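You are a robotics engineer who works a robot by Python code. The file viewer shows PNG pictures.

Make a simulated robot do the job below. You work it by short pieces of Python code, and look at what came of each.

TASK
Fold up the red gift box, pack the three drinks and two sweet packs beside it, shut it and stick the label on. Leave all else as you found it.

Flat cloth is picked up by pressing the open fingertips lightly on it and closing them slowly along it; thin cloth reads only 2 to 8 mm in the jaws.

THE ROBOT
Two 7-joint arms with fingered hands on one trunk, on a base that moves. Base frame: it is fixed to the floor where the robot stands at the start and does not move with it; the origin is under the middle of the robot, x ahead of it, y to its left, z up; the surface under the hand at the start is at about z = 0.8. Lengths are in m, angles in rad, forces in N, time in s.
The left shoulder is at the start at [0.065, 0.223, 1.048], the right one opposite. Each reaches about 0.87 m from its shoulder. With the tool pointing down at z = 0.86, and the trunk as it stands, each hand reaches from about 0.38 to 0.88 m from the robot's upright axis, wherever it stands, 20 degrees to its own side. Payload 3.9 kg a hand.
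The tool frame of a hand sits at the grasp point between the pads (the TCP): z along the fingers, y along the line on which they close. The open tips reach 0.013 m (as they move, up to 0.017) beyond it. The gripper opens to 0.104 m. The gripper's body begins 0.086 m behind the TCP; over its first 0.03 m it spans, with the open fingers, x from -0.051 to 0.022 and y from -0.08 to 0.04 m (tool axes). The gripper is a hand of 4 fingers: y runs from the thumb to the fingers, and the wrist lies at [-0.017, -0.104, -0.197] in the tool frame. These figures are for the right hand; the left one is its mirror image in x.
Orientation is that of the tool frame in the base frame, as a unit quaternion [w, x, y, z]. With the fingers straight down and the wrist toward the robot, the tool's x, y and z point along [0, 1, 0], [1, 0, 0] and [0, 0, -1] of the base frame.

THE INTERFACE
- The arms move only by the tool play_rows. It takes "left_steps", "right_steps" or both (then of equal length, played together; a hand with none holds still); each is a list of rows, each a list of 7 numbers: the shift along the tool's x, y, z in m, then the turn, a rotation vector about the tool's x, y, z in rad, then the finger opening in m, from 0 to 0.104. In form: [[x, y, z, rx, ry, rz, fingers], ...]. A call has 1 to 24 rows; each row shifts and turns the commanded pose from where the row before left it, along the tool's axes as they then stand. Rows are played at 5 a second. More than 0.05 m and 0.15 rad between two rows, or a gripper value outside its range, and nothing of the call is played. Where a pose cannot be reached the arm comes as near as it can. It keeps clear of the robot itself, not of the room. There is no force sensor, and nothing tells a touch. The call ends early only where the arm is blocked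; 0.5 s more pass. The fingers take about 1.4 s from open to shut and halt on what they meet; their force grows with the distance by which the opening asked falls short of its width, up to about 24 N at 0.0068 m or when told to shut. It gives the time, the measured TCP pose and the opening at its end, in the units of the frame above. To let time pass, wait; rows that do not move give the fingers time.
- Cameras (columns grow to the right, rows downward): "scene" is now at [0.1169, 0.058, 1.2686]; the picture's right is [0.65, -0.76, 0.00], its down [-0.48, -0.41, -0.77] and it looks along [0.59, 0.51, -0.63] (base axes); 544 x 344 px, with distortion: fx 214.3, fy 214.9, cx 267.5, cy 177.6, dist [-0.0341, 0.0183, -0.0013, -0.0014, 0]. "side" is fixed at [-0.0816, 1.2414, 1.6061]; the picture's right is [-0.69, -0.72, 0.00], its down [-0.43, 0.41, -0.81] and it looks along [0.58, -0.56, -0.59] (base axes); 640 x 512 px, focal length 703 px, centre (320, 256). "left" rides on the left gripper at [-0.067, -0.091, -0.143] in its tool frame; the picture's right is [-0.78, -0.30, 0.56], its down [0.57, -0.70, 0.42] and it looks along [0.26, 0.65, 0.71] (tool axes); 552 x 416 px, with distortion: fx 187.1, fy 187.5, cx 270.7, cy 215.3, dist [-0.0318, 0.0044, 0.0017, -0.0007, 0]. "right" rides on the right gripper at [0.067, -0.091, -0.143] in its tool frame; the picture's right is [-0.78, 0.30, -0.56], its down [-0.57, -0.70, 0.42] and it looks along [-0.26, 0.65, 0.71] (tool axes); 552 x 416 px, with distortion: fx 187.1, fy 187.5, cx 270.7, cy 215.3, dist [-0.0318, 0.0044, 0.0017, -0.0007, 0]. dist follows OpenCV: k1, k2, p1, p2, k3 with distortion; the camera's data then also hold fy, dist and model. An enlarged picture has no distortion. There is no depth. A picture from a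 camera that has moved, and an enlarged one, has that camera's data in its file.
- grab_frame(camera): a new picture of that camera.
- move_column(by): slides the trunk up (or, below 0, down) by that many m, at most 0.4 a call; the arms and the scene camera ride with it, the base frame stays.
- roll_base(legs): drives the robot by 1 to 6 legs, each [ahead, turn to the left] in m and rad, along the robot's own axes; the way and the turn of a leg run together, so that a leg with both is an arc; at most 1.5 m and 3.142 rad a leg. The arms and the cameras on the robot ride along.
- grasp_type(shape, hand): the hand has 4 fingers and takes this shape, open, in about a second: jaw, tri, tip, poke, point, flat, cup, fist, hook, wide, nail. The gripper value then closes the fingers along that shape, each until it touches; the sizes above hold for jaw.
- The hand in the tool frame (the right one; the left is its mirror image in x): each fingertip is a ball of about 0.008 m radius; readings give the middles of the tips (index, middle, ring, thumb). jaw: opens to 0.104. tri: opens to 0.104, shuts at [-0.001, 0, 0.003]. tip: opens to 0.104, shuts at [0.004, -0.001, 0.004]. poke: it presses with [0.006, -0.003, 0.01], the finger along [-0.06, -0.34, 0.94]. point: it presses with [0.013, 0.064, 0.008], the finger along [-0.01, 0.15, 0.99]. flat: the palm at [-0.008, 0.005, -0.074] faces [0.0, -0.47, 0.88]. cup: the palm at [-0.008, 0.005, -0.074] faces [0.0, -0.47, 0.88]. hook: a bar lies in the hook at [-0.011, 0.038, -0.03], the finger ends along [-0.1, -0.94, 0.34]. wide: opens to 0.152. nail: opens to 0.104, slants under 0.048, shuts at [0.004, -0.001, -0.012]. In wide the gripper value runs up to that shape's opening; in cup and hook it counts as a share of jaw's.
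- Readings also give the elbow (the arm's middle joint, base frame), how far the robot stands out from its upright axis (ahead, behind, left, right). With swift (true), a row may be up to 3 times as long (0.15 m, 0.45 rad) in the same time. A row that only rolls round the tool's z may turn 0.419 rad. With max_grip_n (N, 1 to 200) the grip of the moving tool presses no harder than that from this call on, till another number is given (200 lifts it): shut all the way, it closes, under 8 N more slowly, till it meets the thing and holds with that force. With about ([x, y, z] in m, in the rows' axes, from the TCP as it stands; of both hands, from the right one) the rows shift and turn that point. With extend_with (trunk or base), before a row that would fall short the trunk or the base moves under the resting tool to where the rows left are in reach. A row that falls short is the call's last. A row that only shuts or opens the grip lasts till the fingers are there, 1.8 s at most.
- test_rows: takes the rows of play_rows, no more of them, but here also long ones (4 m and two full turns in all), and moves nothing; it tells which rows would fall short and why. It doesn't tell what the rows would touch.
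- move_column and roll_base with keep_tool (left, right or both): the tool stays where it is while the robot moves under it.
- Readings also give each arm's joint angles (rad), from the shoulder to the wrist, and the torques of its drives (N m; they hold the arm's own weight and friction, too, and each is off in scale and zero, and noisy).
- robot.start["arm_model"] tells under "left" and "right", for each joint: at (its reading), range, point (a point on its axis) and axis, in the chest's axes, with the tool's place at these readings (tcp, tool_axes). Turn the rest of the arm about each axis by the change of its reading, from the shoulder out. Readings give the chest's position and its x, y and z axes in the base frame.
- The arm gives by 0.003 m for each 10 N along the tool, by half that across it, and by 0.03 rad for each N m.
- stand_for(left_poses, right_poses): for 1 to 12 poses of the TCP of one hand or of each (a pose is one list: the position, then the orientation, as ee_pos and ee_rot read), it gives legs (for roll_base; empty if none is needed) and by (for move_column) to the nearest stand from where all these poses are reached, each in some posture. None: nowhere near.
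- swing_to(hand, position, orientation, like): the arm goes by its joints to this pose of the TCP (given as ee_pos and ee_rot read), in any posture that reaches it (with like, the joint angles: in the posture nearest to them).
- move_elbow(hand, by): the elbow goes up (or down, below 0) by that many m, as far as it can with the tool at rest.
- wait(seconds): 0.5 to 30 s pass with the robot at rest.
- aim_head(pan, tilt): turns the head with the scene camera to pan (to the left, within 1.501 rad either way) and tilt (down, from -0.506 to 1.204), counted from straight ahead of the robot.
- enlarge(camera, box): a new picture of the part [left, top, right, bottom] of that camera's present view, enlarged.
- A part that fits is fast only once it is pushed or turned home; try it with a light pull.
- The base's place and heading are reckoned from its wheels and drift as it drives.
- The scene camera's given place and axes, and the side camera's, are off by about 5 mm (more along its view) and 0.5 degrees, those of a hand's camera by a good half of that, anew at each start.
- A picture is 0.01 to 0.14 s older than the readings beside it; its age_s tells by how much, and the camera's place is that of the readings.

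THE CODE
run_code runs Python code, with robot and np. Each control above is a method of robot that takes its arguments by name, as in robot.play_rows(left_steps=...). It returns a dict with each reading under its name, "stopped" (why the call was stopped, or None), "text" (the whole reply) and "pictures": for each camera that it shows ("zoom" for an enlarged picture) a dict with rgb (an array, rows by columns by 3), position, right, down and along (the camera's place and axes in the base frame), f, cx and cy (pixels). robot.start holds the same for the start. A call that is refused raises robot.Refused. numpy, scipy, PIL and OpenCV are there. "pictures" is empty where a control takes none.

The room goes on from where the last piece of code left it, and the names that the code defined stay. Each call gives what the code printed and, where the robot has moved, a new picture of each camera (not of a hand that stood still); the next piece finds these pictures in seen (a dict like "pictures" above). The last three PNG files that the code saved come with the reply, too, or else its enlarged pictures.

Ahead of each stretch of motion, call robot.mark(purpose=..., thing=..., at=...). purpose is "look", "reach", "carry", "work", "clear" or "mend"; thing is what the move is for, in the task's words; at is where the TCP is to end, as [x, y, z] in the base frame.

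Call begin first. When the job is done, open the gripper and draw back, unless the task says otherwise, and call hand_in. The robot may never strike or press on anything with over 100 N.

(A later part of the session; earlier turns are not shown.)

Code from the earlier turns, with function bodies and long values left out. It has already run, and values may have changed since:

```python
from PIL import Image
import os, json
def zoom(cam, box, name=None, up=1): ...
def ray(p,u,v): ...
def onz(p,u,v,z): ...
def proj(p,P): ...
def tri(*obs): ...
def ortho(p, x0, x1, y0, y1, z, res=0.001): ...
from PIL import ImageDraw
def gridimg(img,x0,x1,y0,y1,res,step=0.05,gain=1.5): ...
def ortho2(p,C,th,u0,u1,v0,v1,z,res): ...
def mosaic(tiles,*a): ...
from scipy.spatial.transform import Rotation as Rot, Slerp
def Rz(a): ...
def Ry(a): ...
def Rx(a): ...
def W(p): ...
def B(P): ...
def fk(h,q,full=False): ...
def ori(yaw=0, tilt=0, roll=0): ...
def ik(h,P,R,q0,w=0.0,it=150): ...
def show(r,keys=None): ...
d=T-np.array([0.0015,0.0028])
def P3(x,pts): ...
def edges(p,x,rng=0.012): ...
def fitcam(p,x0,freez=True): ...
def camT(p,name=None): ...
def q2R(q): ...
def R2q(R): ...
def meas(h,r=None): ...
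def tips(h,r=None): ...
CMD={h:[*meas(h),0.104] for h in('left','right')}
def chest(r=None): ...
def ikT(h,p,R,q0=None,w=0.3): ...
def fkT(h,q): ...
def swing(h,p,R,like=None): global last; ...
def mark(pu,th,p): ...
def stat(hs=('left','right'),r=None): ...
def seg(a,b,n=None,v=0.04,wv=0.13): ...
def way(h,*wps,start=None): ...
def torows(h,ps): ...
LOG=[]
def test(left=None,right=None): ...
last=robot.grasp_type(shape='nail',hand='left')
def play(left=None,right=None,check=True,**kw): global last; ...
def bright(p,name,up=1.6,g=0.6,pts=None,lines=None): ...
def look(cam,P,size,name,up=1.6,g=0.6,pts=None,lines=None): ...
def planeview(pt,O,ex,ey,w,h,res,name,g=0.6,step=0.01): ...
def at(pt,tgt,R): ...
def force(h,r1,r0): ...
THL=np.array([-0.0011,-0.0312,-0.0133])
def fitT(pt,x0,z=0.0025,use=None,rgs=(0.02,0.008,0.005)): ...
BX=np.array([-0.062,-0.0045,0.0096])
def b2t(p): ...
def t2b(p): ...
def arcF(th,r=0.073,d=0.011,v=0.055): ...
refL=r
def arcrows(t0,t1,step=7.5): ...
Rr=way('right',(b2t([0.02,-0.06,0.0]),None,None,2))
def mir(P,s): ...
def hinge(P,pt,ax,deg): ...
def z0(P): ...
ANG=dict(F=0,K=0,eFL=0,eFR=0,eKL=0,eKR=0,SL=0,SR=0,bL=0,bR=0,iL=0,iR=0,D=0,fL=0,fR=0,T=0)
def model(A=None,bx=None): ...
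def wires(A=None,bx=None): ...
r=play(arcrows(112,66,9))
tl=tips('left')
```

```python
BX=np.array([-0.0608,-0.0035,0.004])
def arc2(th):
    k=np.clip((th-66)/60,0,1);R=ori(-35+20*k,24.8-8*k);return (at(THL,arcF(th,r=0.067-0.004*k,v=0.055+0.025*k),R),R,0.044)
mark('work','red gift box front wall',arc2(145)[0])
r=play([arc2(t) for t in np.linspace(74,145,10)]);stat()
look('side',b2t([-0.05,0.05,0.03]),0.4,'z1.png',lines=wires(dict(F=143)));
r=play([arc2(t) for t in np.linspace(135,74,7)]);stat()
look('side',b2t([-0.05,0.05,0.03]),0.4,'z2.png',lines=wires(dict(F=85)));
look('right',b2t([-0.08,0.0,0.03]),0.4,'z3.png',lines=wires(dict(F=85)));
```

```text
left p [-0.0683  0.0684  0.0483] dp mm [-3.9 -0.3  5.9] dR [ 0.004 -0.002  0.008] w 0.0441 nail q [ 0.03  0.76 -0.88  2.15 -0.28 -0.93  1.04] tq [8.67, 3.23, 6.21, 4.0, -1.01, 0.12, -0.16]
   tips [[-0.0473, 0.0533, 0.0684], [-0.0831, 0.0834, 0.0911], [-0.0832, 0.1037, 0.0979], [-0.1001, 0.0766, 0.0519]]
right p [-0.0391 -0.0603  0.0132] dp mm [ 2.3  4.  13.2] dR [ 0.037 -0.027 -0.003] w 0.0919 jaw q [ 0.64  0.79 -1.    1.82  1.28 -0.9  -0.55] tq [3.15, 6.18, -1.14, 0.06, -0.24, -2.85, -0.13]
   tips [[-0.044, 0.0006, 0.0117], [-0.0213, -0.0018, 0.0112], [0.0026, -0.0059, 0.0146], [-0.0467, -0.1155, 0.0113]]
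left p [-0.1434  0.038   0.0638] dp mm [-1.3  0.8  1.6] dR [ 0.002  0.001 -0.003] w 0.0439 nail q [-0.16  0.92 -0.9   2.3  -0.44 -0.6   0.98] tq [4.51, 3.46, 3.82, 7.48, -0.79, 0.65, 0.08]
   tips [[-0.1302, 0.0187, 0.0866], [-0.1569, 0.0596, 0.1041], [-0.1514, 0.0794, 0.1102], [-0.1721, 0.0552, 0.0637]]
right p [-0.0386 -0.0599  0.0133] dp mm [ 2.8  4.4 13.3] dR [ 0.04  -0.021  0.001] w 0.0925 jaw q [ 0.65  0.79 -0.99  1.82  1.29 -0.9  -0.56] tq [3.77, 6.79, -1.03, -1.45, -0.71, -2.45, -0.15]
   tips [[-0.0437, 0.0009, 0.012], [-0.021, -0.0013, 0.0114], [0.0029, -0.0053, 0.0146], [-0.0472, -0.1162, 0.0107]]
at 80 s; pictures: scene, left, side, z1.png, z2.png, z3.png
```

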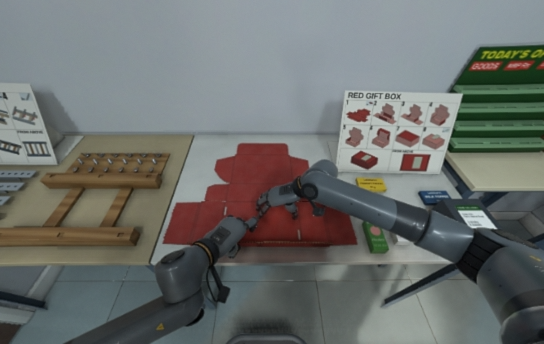

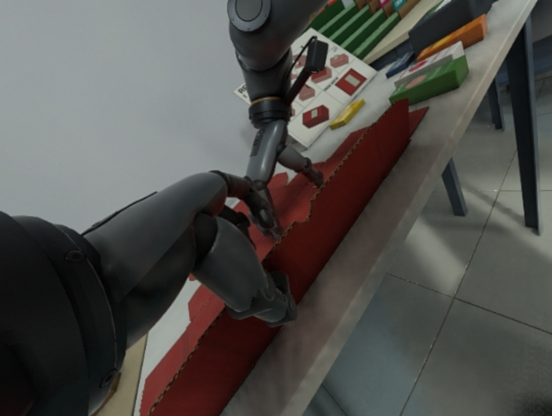

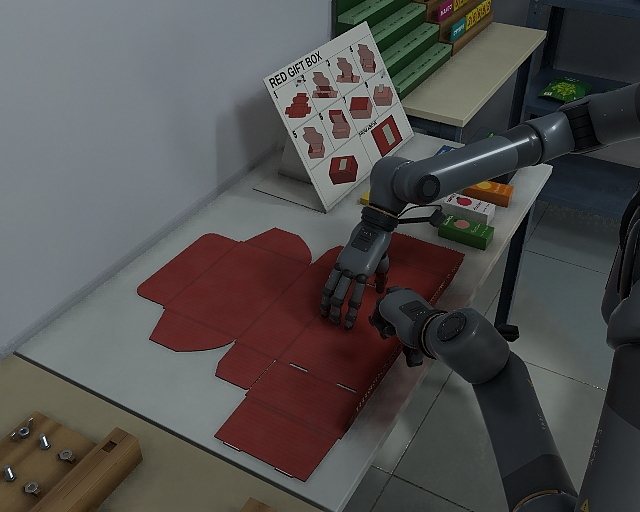

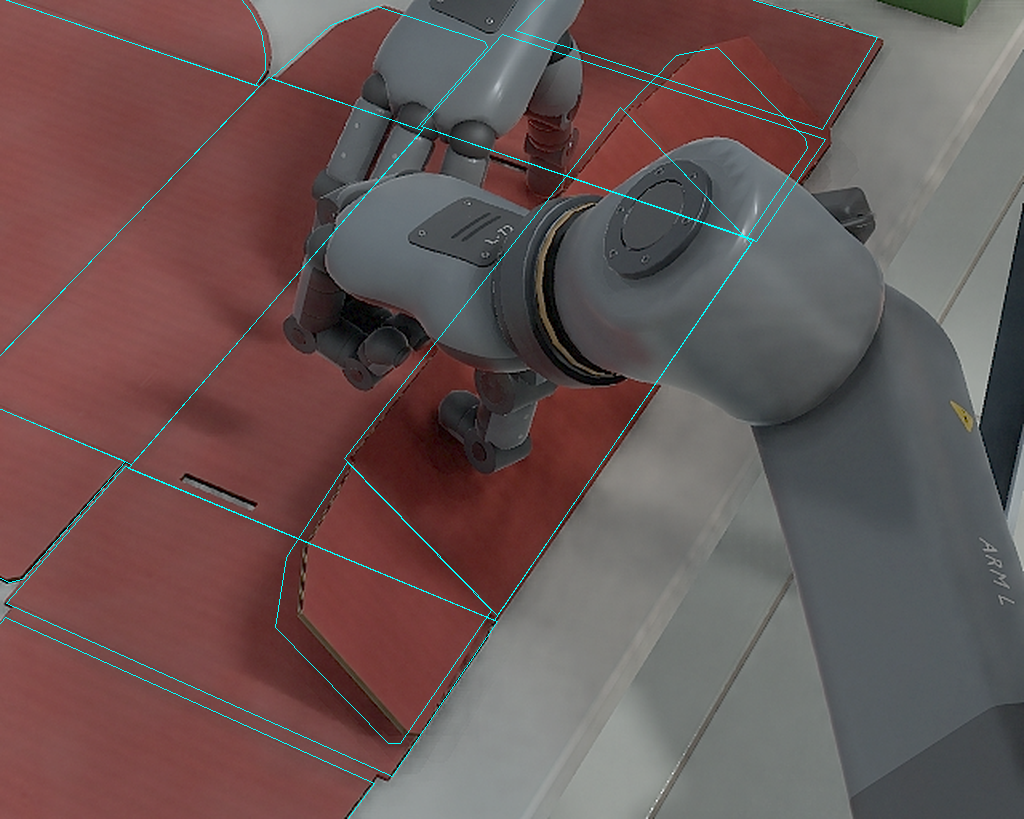

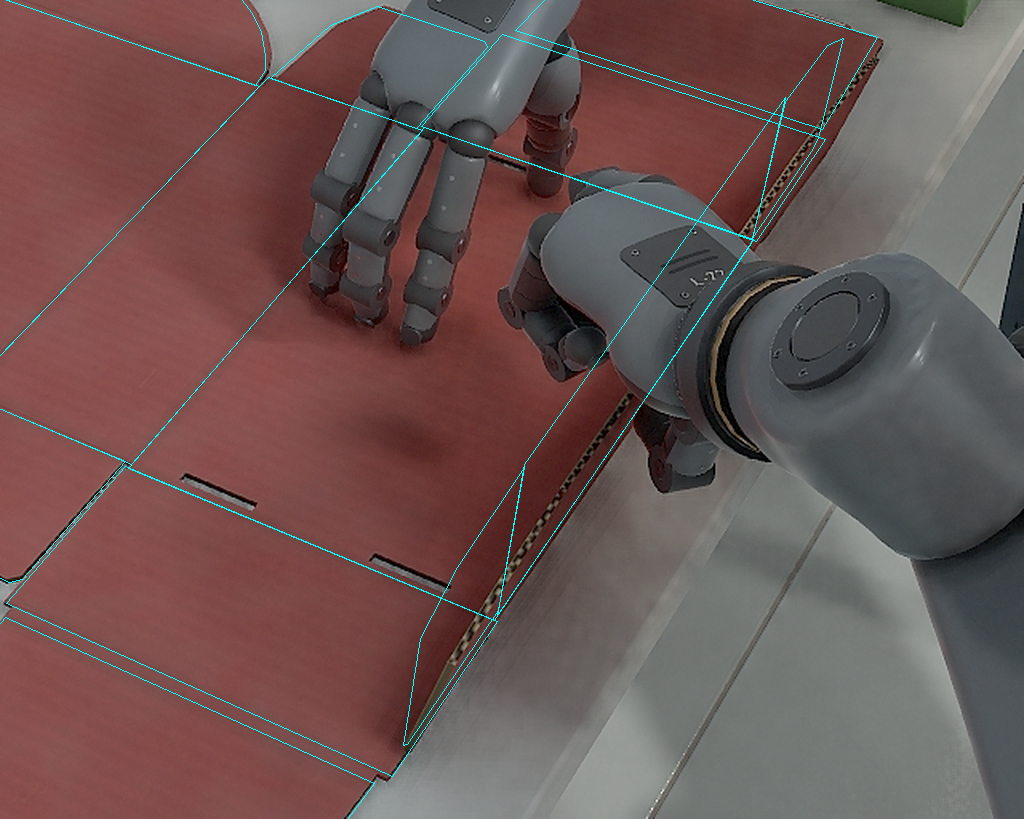

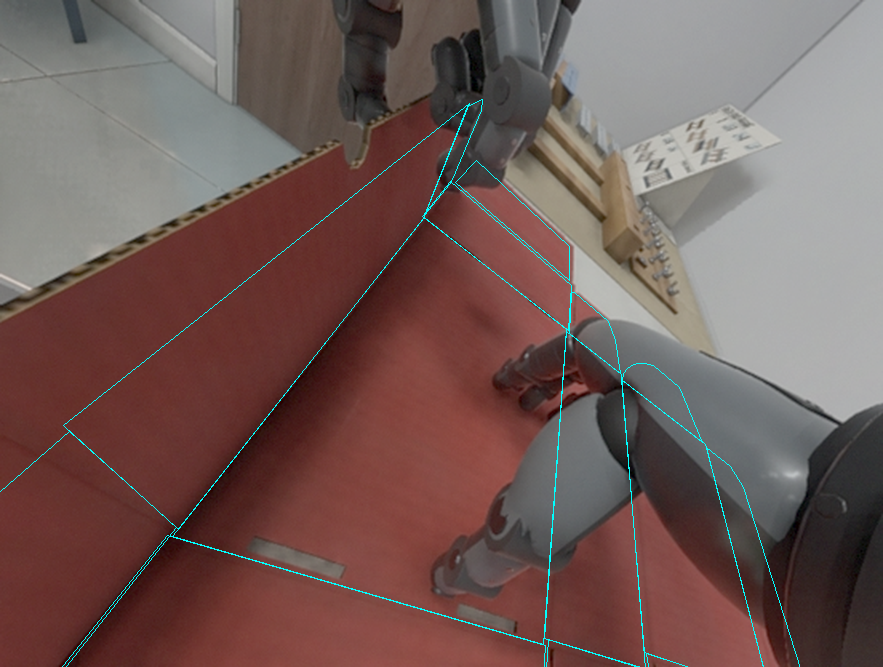

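```python
R=ori(-20,25)
mark('reach','red gift box front left ear',at(THL,arcF(45,r=0.06,d=0.018,v=0.185),R))
L=[(at(THL,arcF(t,r=0.066,d=d,v=v),R_),R_,0.044) for t,d,v,R_ in[(66,0.012,0.07,ori(-30,24)),(58,0.014,0.09,ori(-27,24)),(50,0.016,0.12,ori(-24,25)),(45,0.018,0.15,ori(-22,25)),(45,0.018,0.18,R)]]
r=play(L);stat(['left'])
look('side',b2t([-0.05,0.05,0.03]),0.4,'z2.png',lines=wires(dict(F=60)));
look('right',b2t([-0.08,0.0,0.03]),0.4,'z3.png',lines=wires(dict(F=60)));
```

```text
left p [-0.1709  0.1664  0.0365] dp mm [-0.7  1.1  0.4] dR [ 0.005 -0.003 -0.001] w 0.0439 nail q [-0.68  0.88 -0.46  2.24 -0.74 -0.28  1.22] tq [-0.67, 3.67, 2.84, 7.52, -0.53, 0.35, 0.03]
   tips [[-0.1544, 0.1505, 0.0598], [-0.1879, 0.1846, 0.0765], [-0.1887, 0.2054, 0.0823], [-0.2026, 0.1771, 0.0355]]
at 84 s; pictures: scene, left, side, z2.png, z3.png
```

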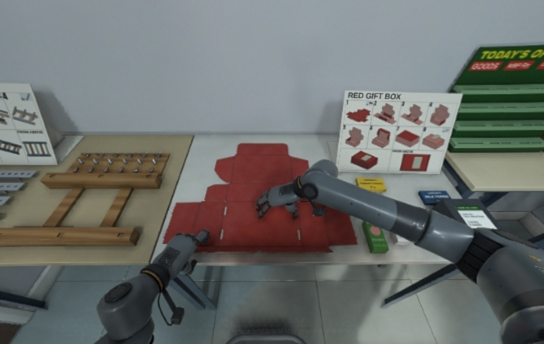

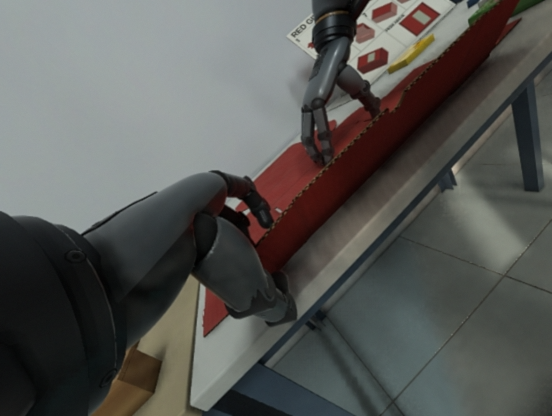

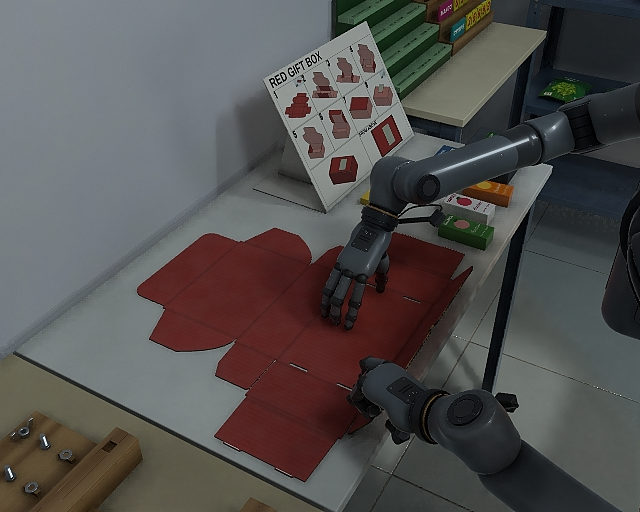

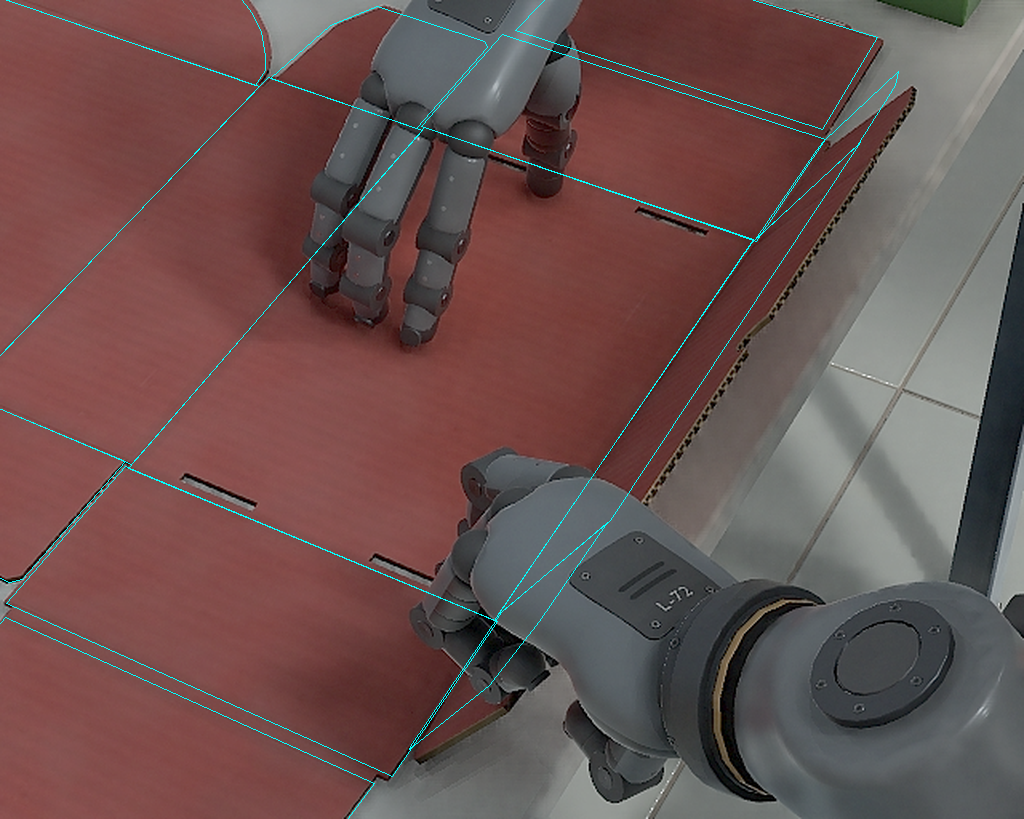

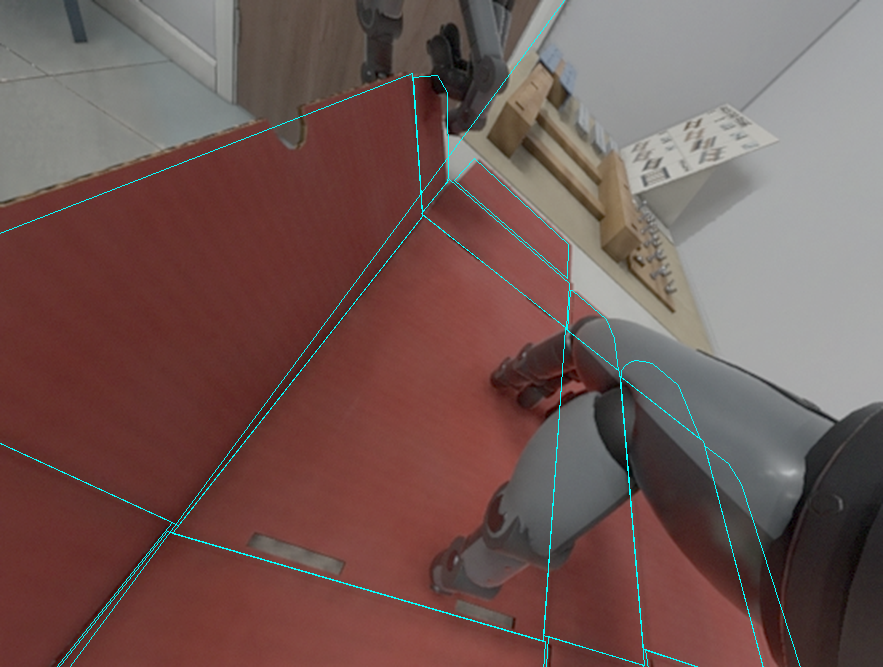

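```python
pt=look('side',b2t([-0.12,-0.05,0.04]),0.25,'z1.png',lines=wires(dict(F=50)));
for F in(40,45,50,55,60): print(F,proj(pt,model(dict(F=F))['earFR'][[1,3]])*1.6)
look('left',b2t([-0.12,0.12,0.04]),0.25,'z2.png',lines=wires(dict(F=50)));
```

```text
40 [[718.4336 234.6338]
 [767.6158  93.8382]]
45 [[703.0998 212.874 ]
 [756.0378  77.2491]]
50 [[685.896  191.8821]
 [743.0334  61.2857]]
55 [[666.969  171.8427]
 [728.7106  46.0839]]
60 [[646.4825 152.9315]
 [713.1897  31.7728]]
at 87 s; pictures: z1.png, z2.png
```

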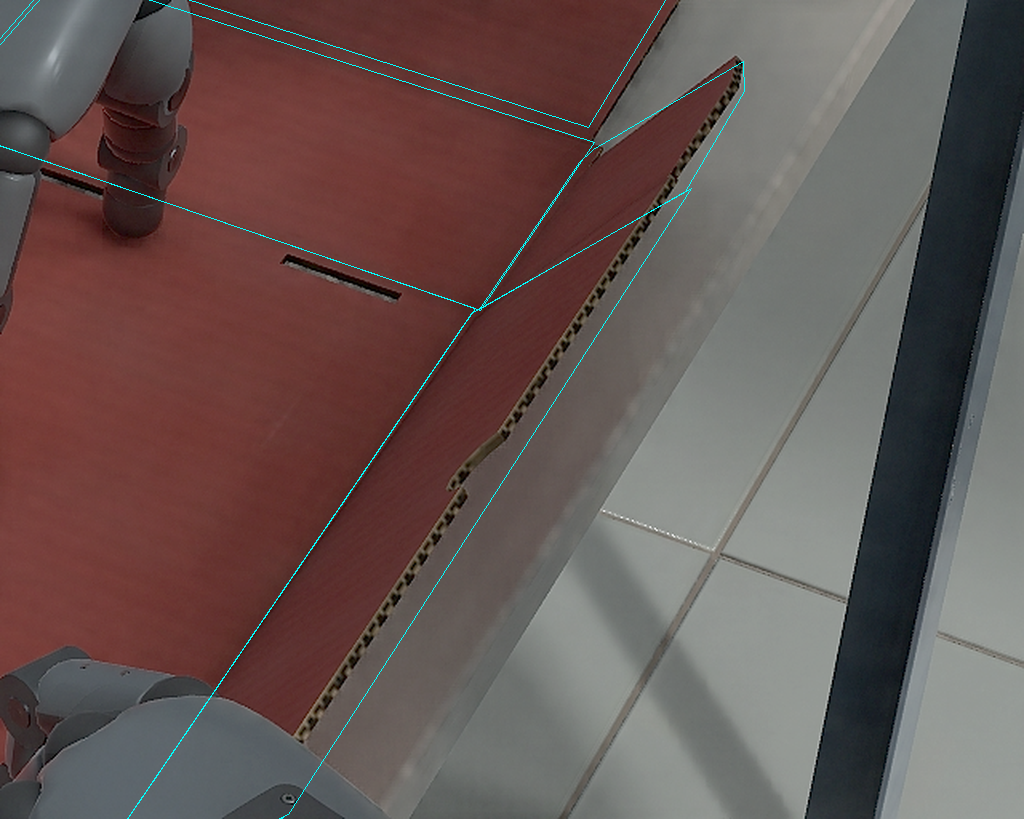

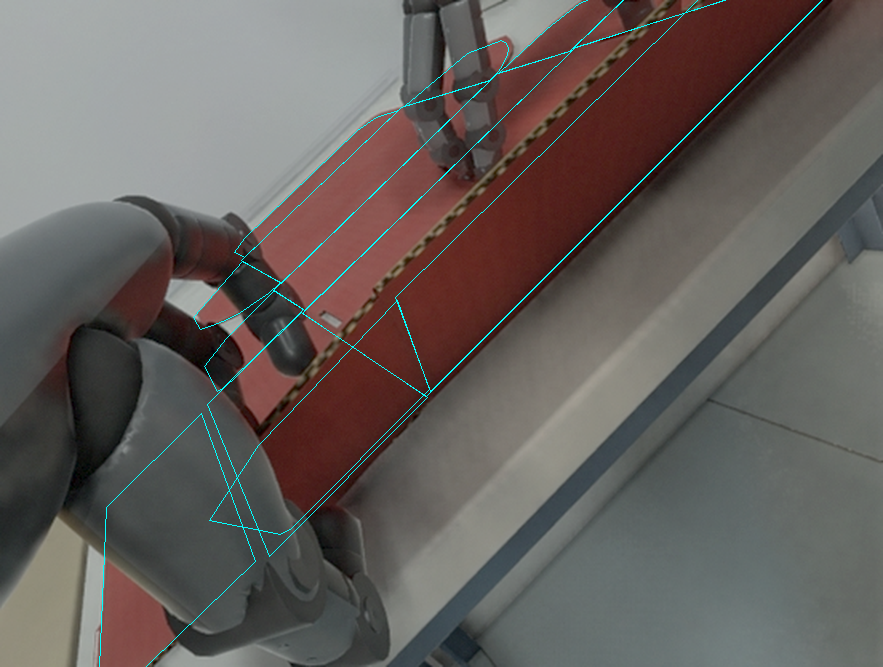

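```python
pk=camT(LOG[-3]['pictures']['side'])
R=ori(-25,28)
mark('clear','red gift box front wall',at(THL,[-0.215,0.19,0.075],R))
r=play(way('left',(at(THL,[-0.215,0.19,0.075],R),R,None,3)));stat(['left'])
pt=look('side',b2t([-0.12,-0.05,0.04]),0.25,'z1.png',lines=wires(dict(F=56,eFR=-5,eFL=-5)));
look('left',b2t([-0.12,0.12,0.04]),0.25,'z2.png',lines=wires(dict(F=56,eFR=-5,eFL=-5)));
im=Image.fromarray((255*(pk['rgb']/255.)**0.6).astype(np.uint8)).crop((290,230,490,450)).resize((1000,1100),Image.LANCZOS);d=ImageDraw.Draw(im)
for e,c in((-6,'cyan'),(-12,'yellow')):
    M=model(dict(F=143,eFL=e,eFR=e))
    for k in('earFL','earFR','front'):d.line([tuple(x) for x in(proj(pk,np.vstack([M[k],M[k][:1]]))-[290,230])*5],fill=c)
im.save('z3.png')
```

```text
Traceback (most recent call last):
  File "code41", line 2, in <module>
    pk=camT(LOG[-3]['pictures']['side'])
            ~~~~~~~~~~~~~~~~~~~^^^^^^^^
KeyError: 'side'
at 87 s; pictures: none, as the robot has not moved
```

```python
R=ori(-25,28)
mark('clear','red gift box front wall',at(THL,[-0.215,0.19,0.075],R))
r=play(way('left',(at(THL,[-0.215,0.19,0.075],R),R,None,3)));stat(['left'])
pt=look('side',b2t([-0.12,-0.05,0.04]),0.25,'z1.png',lines=wires(dict(F=56,eFR=-5,eFL=-5)));
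look('left',b2t([-0.12,0.12,0.04]),0.25,'z2.png',lines=wires(dict(F=56,eFR=-5,eFL=-5)));
print(sorted(os.listdir('pics'))[-25:])
```

```text
left p [-0.1841  0.177   0.0806] dp mm [-0.1  0.3  2.7] dR [ 0.004 -0.004 -0.   ] w 0.0439 nail q [-0.83  0.95 -0.29  2.34 -0.72 -0.12  1.22] tq [-0.64, 3.7, 3.35, 6.97, -0.32, 0.34, 0.02]
   tips [[-0.1702, 0.1602, 0.105], [-0.2014, 0.1974, 0.1194], [-0.2006, 0.2184, 0.1248], [-0.2147, 0.1903, 0.0779]]
['182_zoom.png', '183_left.json', '183_left.png', '183_right.json', '183_right.png', '183_scene.json', '183_scene.png', '183_side.json', '183_side.png', '184_side.json', '184_side.png', '185_zoom.json', '185_zoom.png', '186_left.json', '186_left.png', '187_zoom.json', '187_zoom.png', '190_side.json', '190_side.png', '191_zoom.json', '191_zoom.png', '192_left.json', '192_left.png', '193_zoom.json', '193_zoom.png']
at 90 s; pictures: scene, left, side, z1.png, z2.png
```

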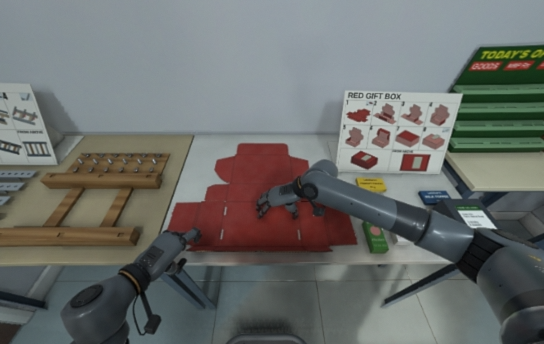

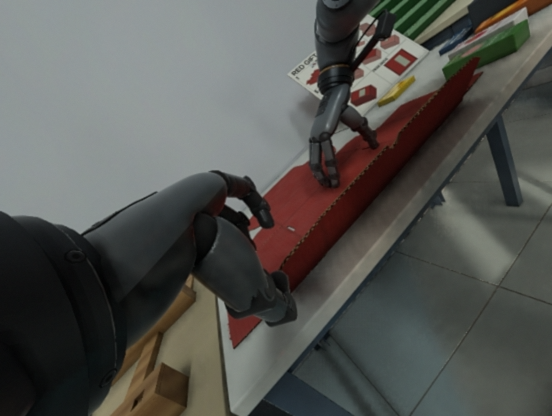

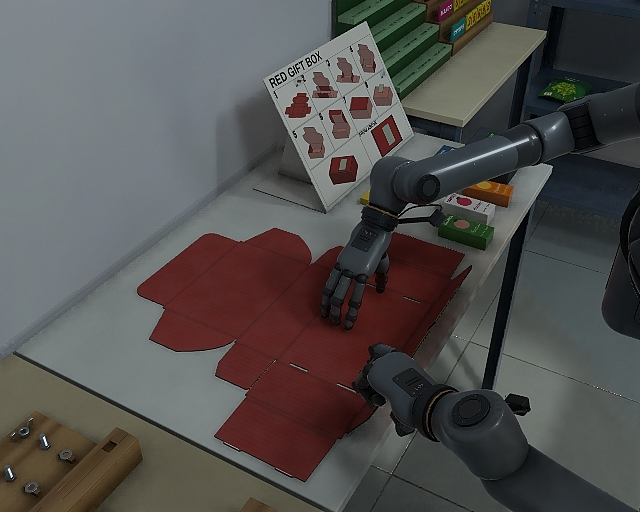

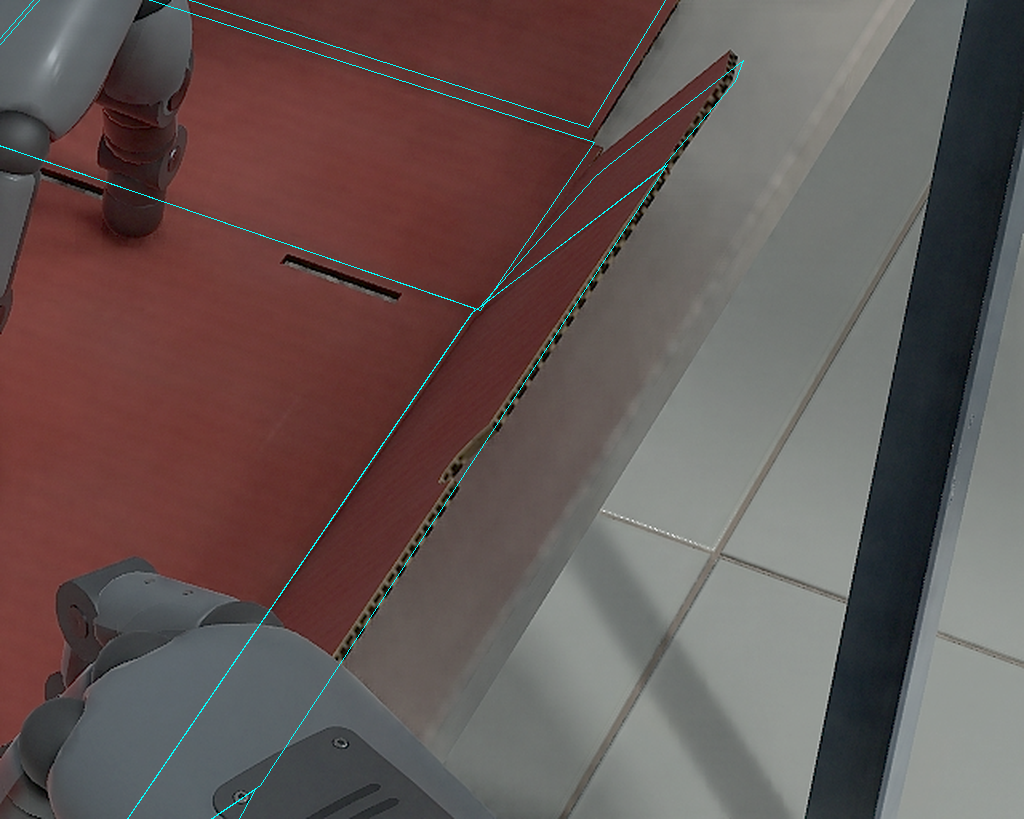

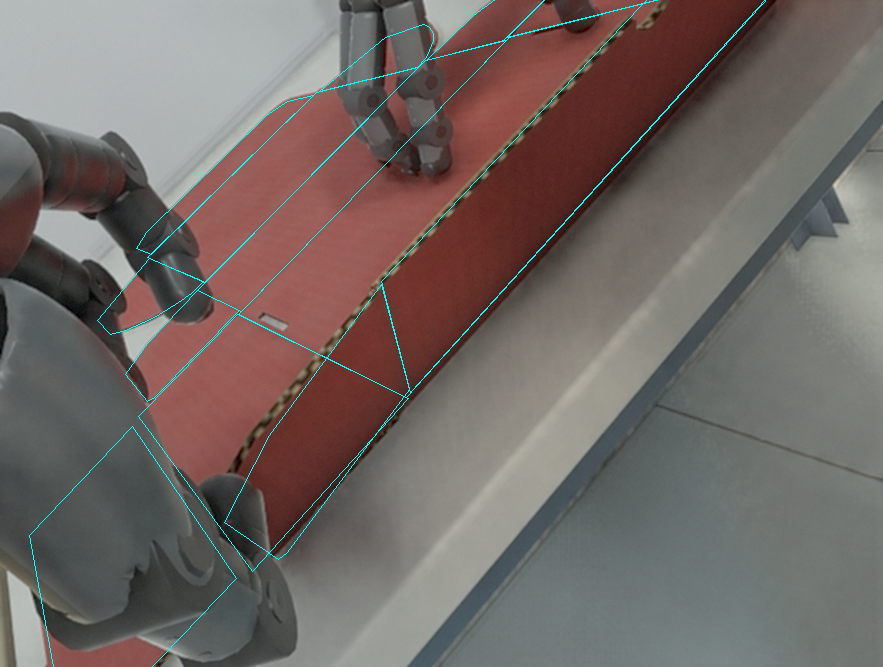

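```python
def idx(h,w):
    s=1 if h=='right' else -1;return np.array([s*(0.007+0.05*w),w/2+0.0075,0.0037])
def thb(h,w): return np.array([0,-(w/2+0.009),0.0025])
def earP(phi,F=56.5,s=1,back=False,h=0.052,rho=0.052,d=0.0105):
    f=np.radians(F);a=np.radians(phi);k=-1 if back else 1
    eh=np.array([-k*np.cos(f),0,np.sin(f)]);n=np.array([k*np.sin(f),0,np.cos(f)]);v=np.array([0,s,0])
    return b2t(np.array([-k*0.0815,s*0.125,0.001])+h*eh+rho*(np.cos(a)*v+np.sin(a)*n)+d*(np.sin(a)*v-np.cos(a)*n))
def earfold(h,s,F=58):
    out=[]
    for phi in np.r_[np.arange(0,171,10)]:
        R=ori(-s*18*max(0,1-phi/130),31);a=np.radians(phi)
        n=0.052*np.sin(a)-0.0105*np.cos(a)
        w=min(0.085-0.03*phi/100,1) if phi<100 else min(0.055,n+0.011-0.0165)
        out.append((at(idx(h,w),earP(phi,F,s),R),R,w))
    return out
E=earfold('left',1)
st=(at(idx('left',0.085),earP(0,d=0.025),E[0][1]),E[0][1],0.085)
q=np.array(last['left_joint angles'])
for p,R,w in [st]+E[::3]:
    q,e=ikT('left',p,R,q,0.05);pts=fkT('left',q)[2];print(np.round(p,3),round(w,3),np.round(q,2),round(e,4),'elb',np.round(pts[3],2),'wr',np.round(pts[5],2),'thumb',np.round(p+R@thb('left',w),3))
pre=way('left',(st[0]+[-0.005,0,0.06],st[1],0.095,3),(*st,4),start=(CMD['left'][0],CMD['left'][1],0.104))
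test(pre+E)
```

```text
[-0.232  0.198  0.008] 0.085 [-1.02  0.37 -0.21  2.11 -0.9   0.25  0.98] 0.0 elb [-0.72  0.26  0.27] wr [-0.41  0.27  0.12] thumb [-0.272  0.211 -0.021]
[-0.219  0.198  0.017] 0.085 [-0.98  0.43 -0.22  2.14 -0.9   0.19  1.03] 0.0 elb [-0.71  0.28  0.26] wr [-0.39  0.27  0.13] thumb [-0.259  0.211 -0.012]
[-0.193  0.192  0.034] 0.076 [-0.92  0.46 -0.26  2.18 -0.94  0.02  1.12] 0.0 elb [-0.7   0.29  0.25] wr [-0.37  0.25  0.15] thumb [-0.231  0.201  0.007]
[-0.172  0.173  0.048] 0.067 [-0.83  0.53 -0.36  2.22 -1.03 -0.19  1.25] 0.0 elb [-0.68  0.31  0.24] wr [-0.36  0.22  0.16] thumb [-0.206  0.179  0.024]
[-0.158  0.145  0.057] 0.058 [-0.7   0.62 -0.53  2.23 -1.08 -0.47  1.37] 0.0 elb [-0.64  0.34  0.23] wr [-0.35  0.18  0.17] thumb [-0.19   0.148  0.035]
[-0.155  0.114  0.06 ] 0.045 [-0.57  0.64 -0.71  2.22 -1.12 -0.71  1.42] 0.0 elb [-0.61  0.35  0.21] wr [-0.35  0.14  0.17] thumb [-0.181  0.115  0.041]
[-0.161  0.09   0.055] 0.03 [-0.48  0.65 -0.83  2.19 -1.16 -0.85  1.47] 0.0 elb [-0.59  0.35  0.2 ] wr [-0.35  0.11  0.17] thumb [-0.181  0.09   0.041]
left every row is in reach
left fingertips at the last pose, as now bent (base frame): [[0.397, 0.641, 0.877], [0.348, 0.648, 0.889], [0.335, 0.664, 0.894], [0.345, 0.635, 0.847]]
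at 92 s; pictures: scene, side
```

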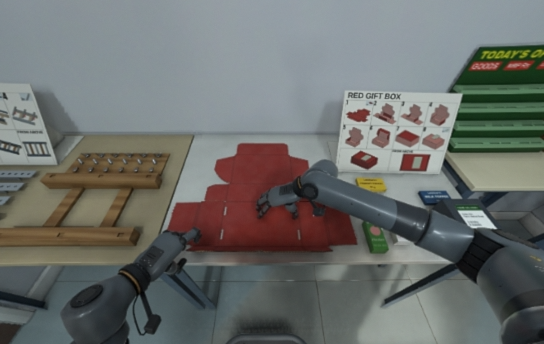

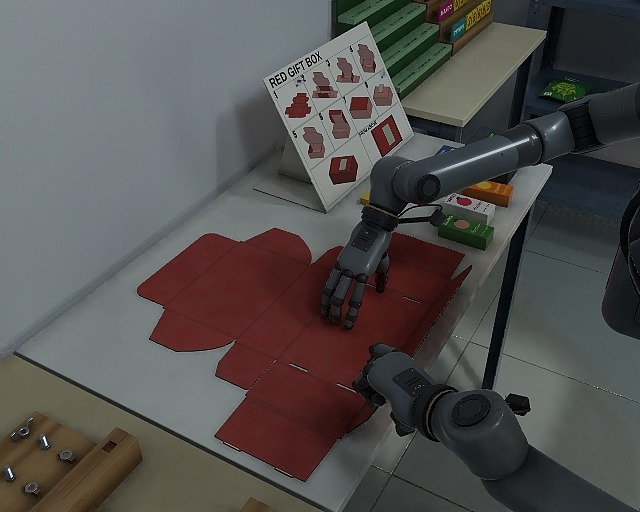

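```python
eh=np.array([-np.cos(np.radians(57)),0,np.sin(np.radians(57))])
st=(at(idx('left',0.085),earP(0,d=0.022),E[0][1]),E[0][1],0.085)
pre=way('left',(st[0]+0.055*eh+[0.004,0,0.004],ori(-22,29),0.095,3),(*st,3),start=(CMD['left'][0],CMD['left'][1],0.104))
t=robot.test_rows(left_steps=torows('left',pre+E[:12]))['text'];print(t[:200])
assert 'short' not in t
mark('work','red gift box front left ear',E[-1][0])
last=robot.grasp_type(shape='jaw',hand='left');CMD['left'][2]=0.104
r=play(pre+E[:12]);stat(['left'])
look('side',b2t([-0.08,0.11,0.05]),0.25,'z1.png',lines=wires(dict(F=58,eFL=110)));
look('right',b2t([-0.08,0.11,0.05]),0.2,'z2.png',lines=wires(dict(F=58,eFL=110)));
```

```text
every row is in reach
left fingertips at the last pose, as now bent (base frame): [[0.397, 0.687, 0.886], [0.349, 0.696, 0.898], [0.337, 0.713, 0.904], [0.345, 0.683, 0.856]]
left p [-0.1561  0.1231  0.0631] dp mm [-2.2 -0.9  3. ] dR [-0.002 -0.001  0.005] w 0.0439 jaw q [-0.78  0.31 -0.55  2.23 -1.05 -0.41  1.05] tq [0.23, 0.05, -1.16, 8.6, -0.59, 1.01, 0.05]
   tips [[-0.1306, 0.1126, 0.0738], [-0.1274, 0.1325, 0.075], [-0.1264, 0.154, 0.0785], [-0.1819, 0.1235, 0.0442]]
at 101 s; pictures: scene, left, side, z1.png, z2.png
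```

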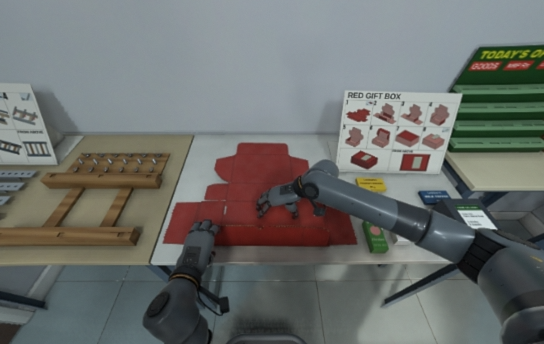

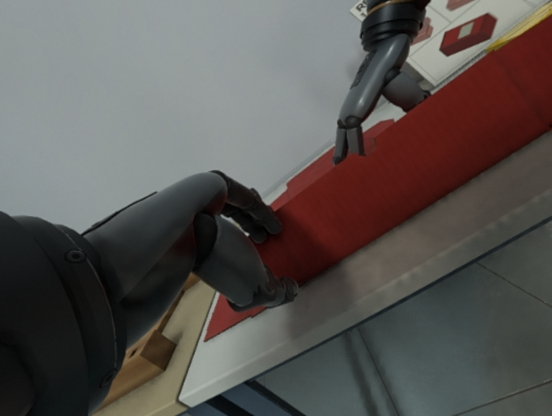

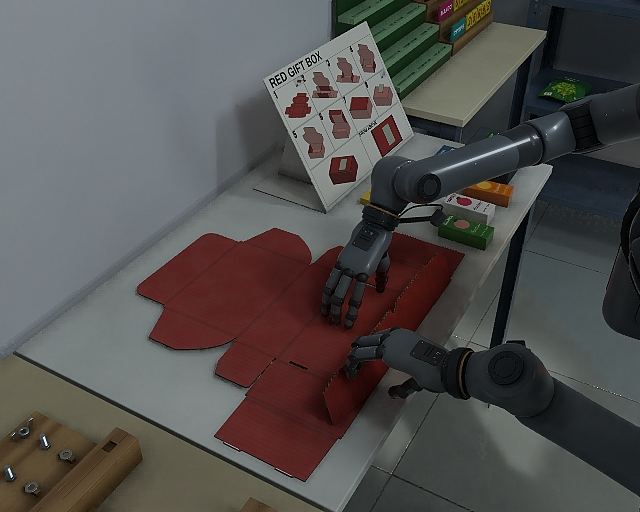

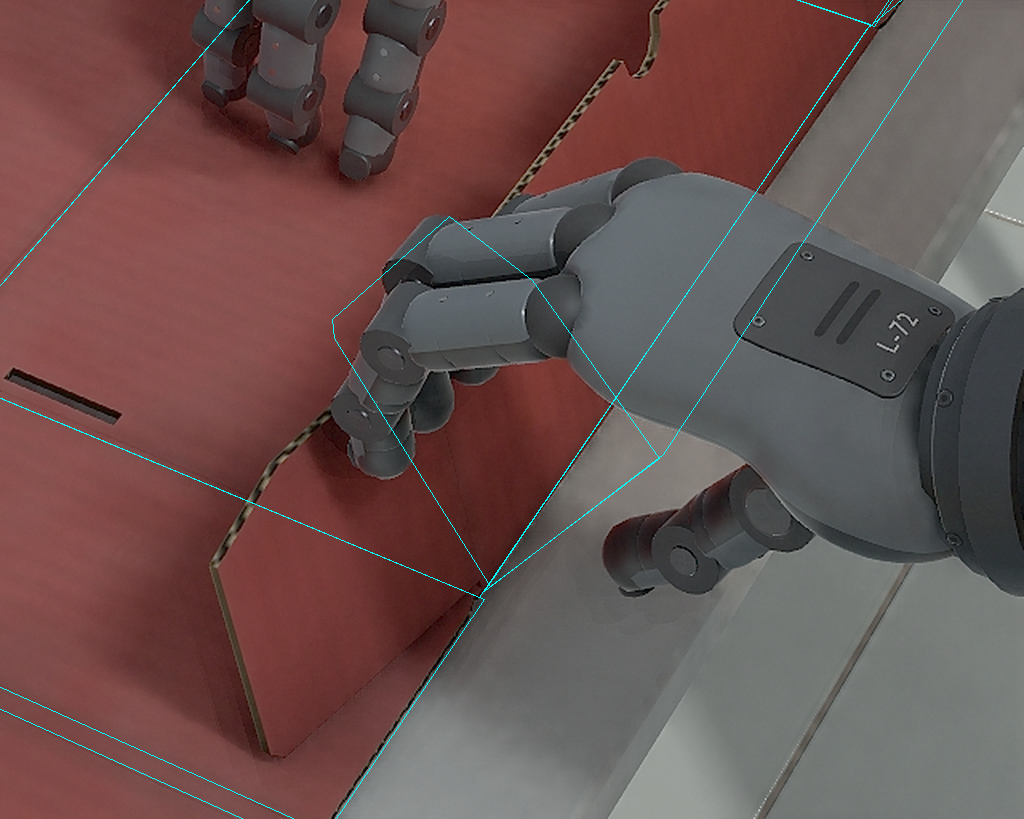

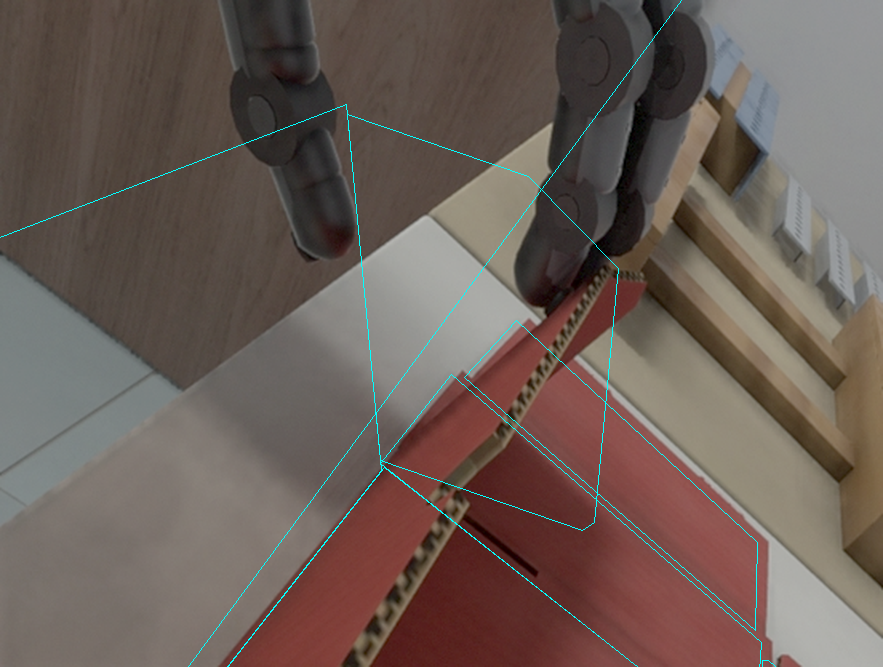

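```python
def arc3(th,r=0.062):
    k=np.clip((th-108)/55,0,1);R=ori(-8,31-35*k);return (at(idx('left',0.044),arcF(th,r=r+0.008*(1-k),d=0.0105,v=0.115-0.025*k),R),R,0.044)
mark('work','red gift box front wall',arc3(174)[0])
r=play([arc3(t) for t in np.linspace(114,174,9)]);stat()
look('side',b2t([-0.05,0.08,0.03]),0.3,'z1.png',lines=wires(dict(F=168)));
look('right',b2t([-0.05,0.05,0.02]),0.25,'z2.png',lines=wires(dict(F=168)));
```

```text
left p [-0.1068  0.1011  0.0495] dp mm [ 2.9  1.5 25.8] dR [ 0.022 -0.066  0.026] w 0.0452 jaw q [-0.12  0.47 -0.67  2.26 -0.12 -1.37  0.67] tq [4.9, 1.45, 2.2, 5.76, -0.46, 0.36, -0.02]
   tips [[-0.076, 0.0884, 0.0443], [-0.0709, 0.1079, 0.0445], [-0.0669, 0.1294, 0.0493], [-0.1355, 0.1037, 0.0469]]
STOPPED stopped in row 9 (left hand): the arm was blocked; the commanded pose is now the measured one
Traceback (most recent call last):
  File "code45", line 5, in <module>
    r=play([arc3(t) for t in np.linspace(114,174,9)]);stat()
  File "code20", line 16, in play
    stat(list(P));raise RuntimeError('STOPPED %s %s'%(r['stopped'],[(k,r[k]) for k in bad]))
                  ^^^^^^^^^^^^^^^^^^^^^^^^^^^^^^^^^^^^^^^^^^^^^^^^^^^^^^^^^^^^^^^^^^^^^^^^^^
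RuntimeError: STOPPED stopped in row 9 (left hand): the arm was blocked; the commanded pose is now the measured one []
at 104 s; pictures: scene, right, left, side
```

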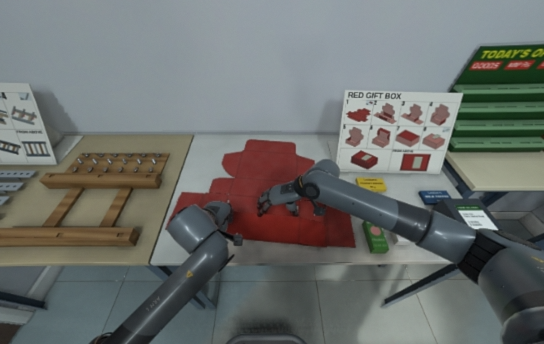

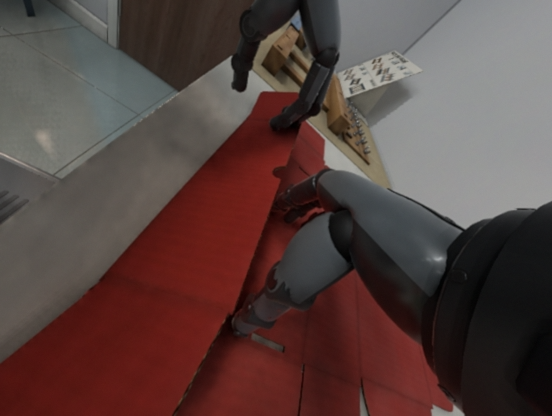

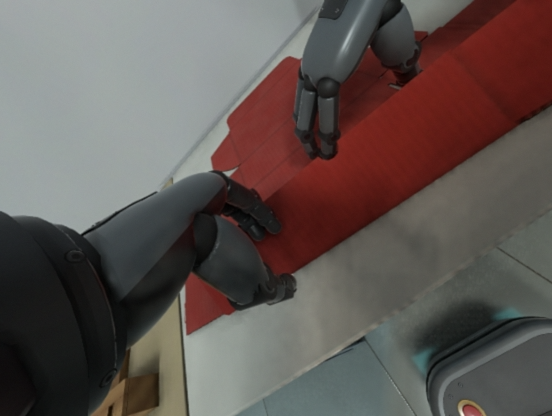

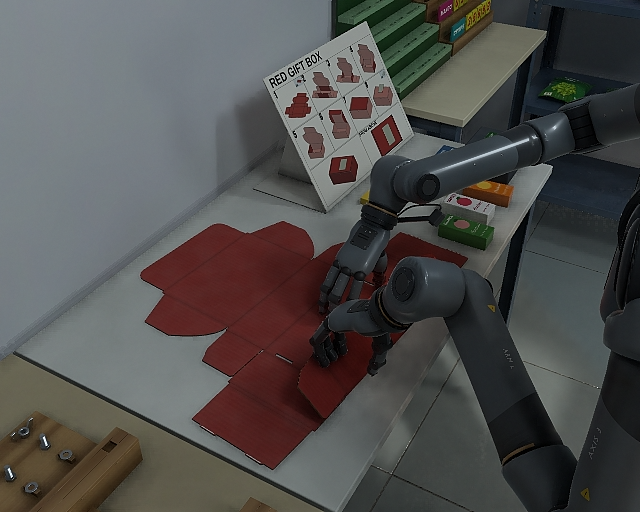

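```python
print(last['text'][:400])
def sync(h): CMD[h]=[*meas(h),CMD[h][2]]
sync('left');stat()
zz=camT(zoom('side',[120,200,500,504]))
x,e=fitT(zz,[-0.04,0,-0.1],use=lambda P:P[:,0]>-0.08,rgs=(0.025,0.015,0.008,0.005));print(x,len(e),np.std(e[:,2]));BX=x
look('side',b2t([-0.03,0.14,0.02]),0.22,'z1.png',lines=wires(dict(F=145)));
look('right',b2t([-0.03,-0.05,0.02]),0.2,'z2.png',lines=wires(dict(F=145)));
look('left',b2t([-0.03,-0.05,0.02]),0.3,'z3.png',lines=wires(dict(F=145)));
```

```text
clock: 103.9
left_ee_pos: [0.4292, 0.6834, 0.8495]
left_ee_rot: [-0.014, 0.64, 0.768, 0.007]
left_width: 0.0452
left_shape: jaw
left_fingertips: [[-0.0093, 0.0321, 0.0047], [0.0106, 0.035, 0.0051], [0.0325, 0.0365, 0.0009], [-0.0007, -0.0288, 0.0028]]
left_joint angles: [-0.12, 0.473, -0.67, 2.264, -0.124, -1.368, 0.67]
left_joint torques: [4.9, 1.45, 2.2, 5.76, -0.46, 0.36, -0.02]
left_elbow: [0.
left p [-0.1068  0.1011  0.0495] dp mm [0. 0. 0.] dR [0. 0. 0.] w 0.0452 jaw q [-0.12  0.47 -0.67  2.26 -0.12 -1.37  0.67] tq [4.9, 1.45, 2.2, 5.76, -0.46, 0.36, -0.02]
   tips [[-0.076, 0.0884, 0.0443], [-0.0709, 0.1079, 0.0445], [-0.0669, 0.1294, 0.0493], [-0.1355, 0.1037, 0.0469]]
right p [-0.0315 -0.0633  0.0138] dp mm [10.   1.  13.8] dR [ 0.05  -0.034 -0.021] w 0.1042 jaw q [ 0.64  0.8  -0.98  1.82  1.28 -0.89 -0.55] tq [11.43, 3.45, 4.61, 4.23, -0.12, -0.36, -0.06]
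   tips [[-0.0353, -0.0024, 0.013], [-0.0124, -0.0067, 0.011], [0.0112, -0.0097, 0.0162], [-0.0397, -0.1244, 0.0106]]
STOPPED stopped in row 9 (left hand): the arm was blocked; the commanded pose is now the measured one
[-0.0425 -0.0027 -0.1016] 84 0.7836244544052842
at 104 s; pictures: z1.png, z2.png, z3.png
```

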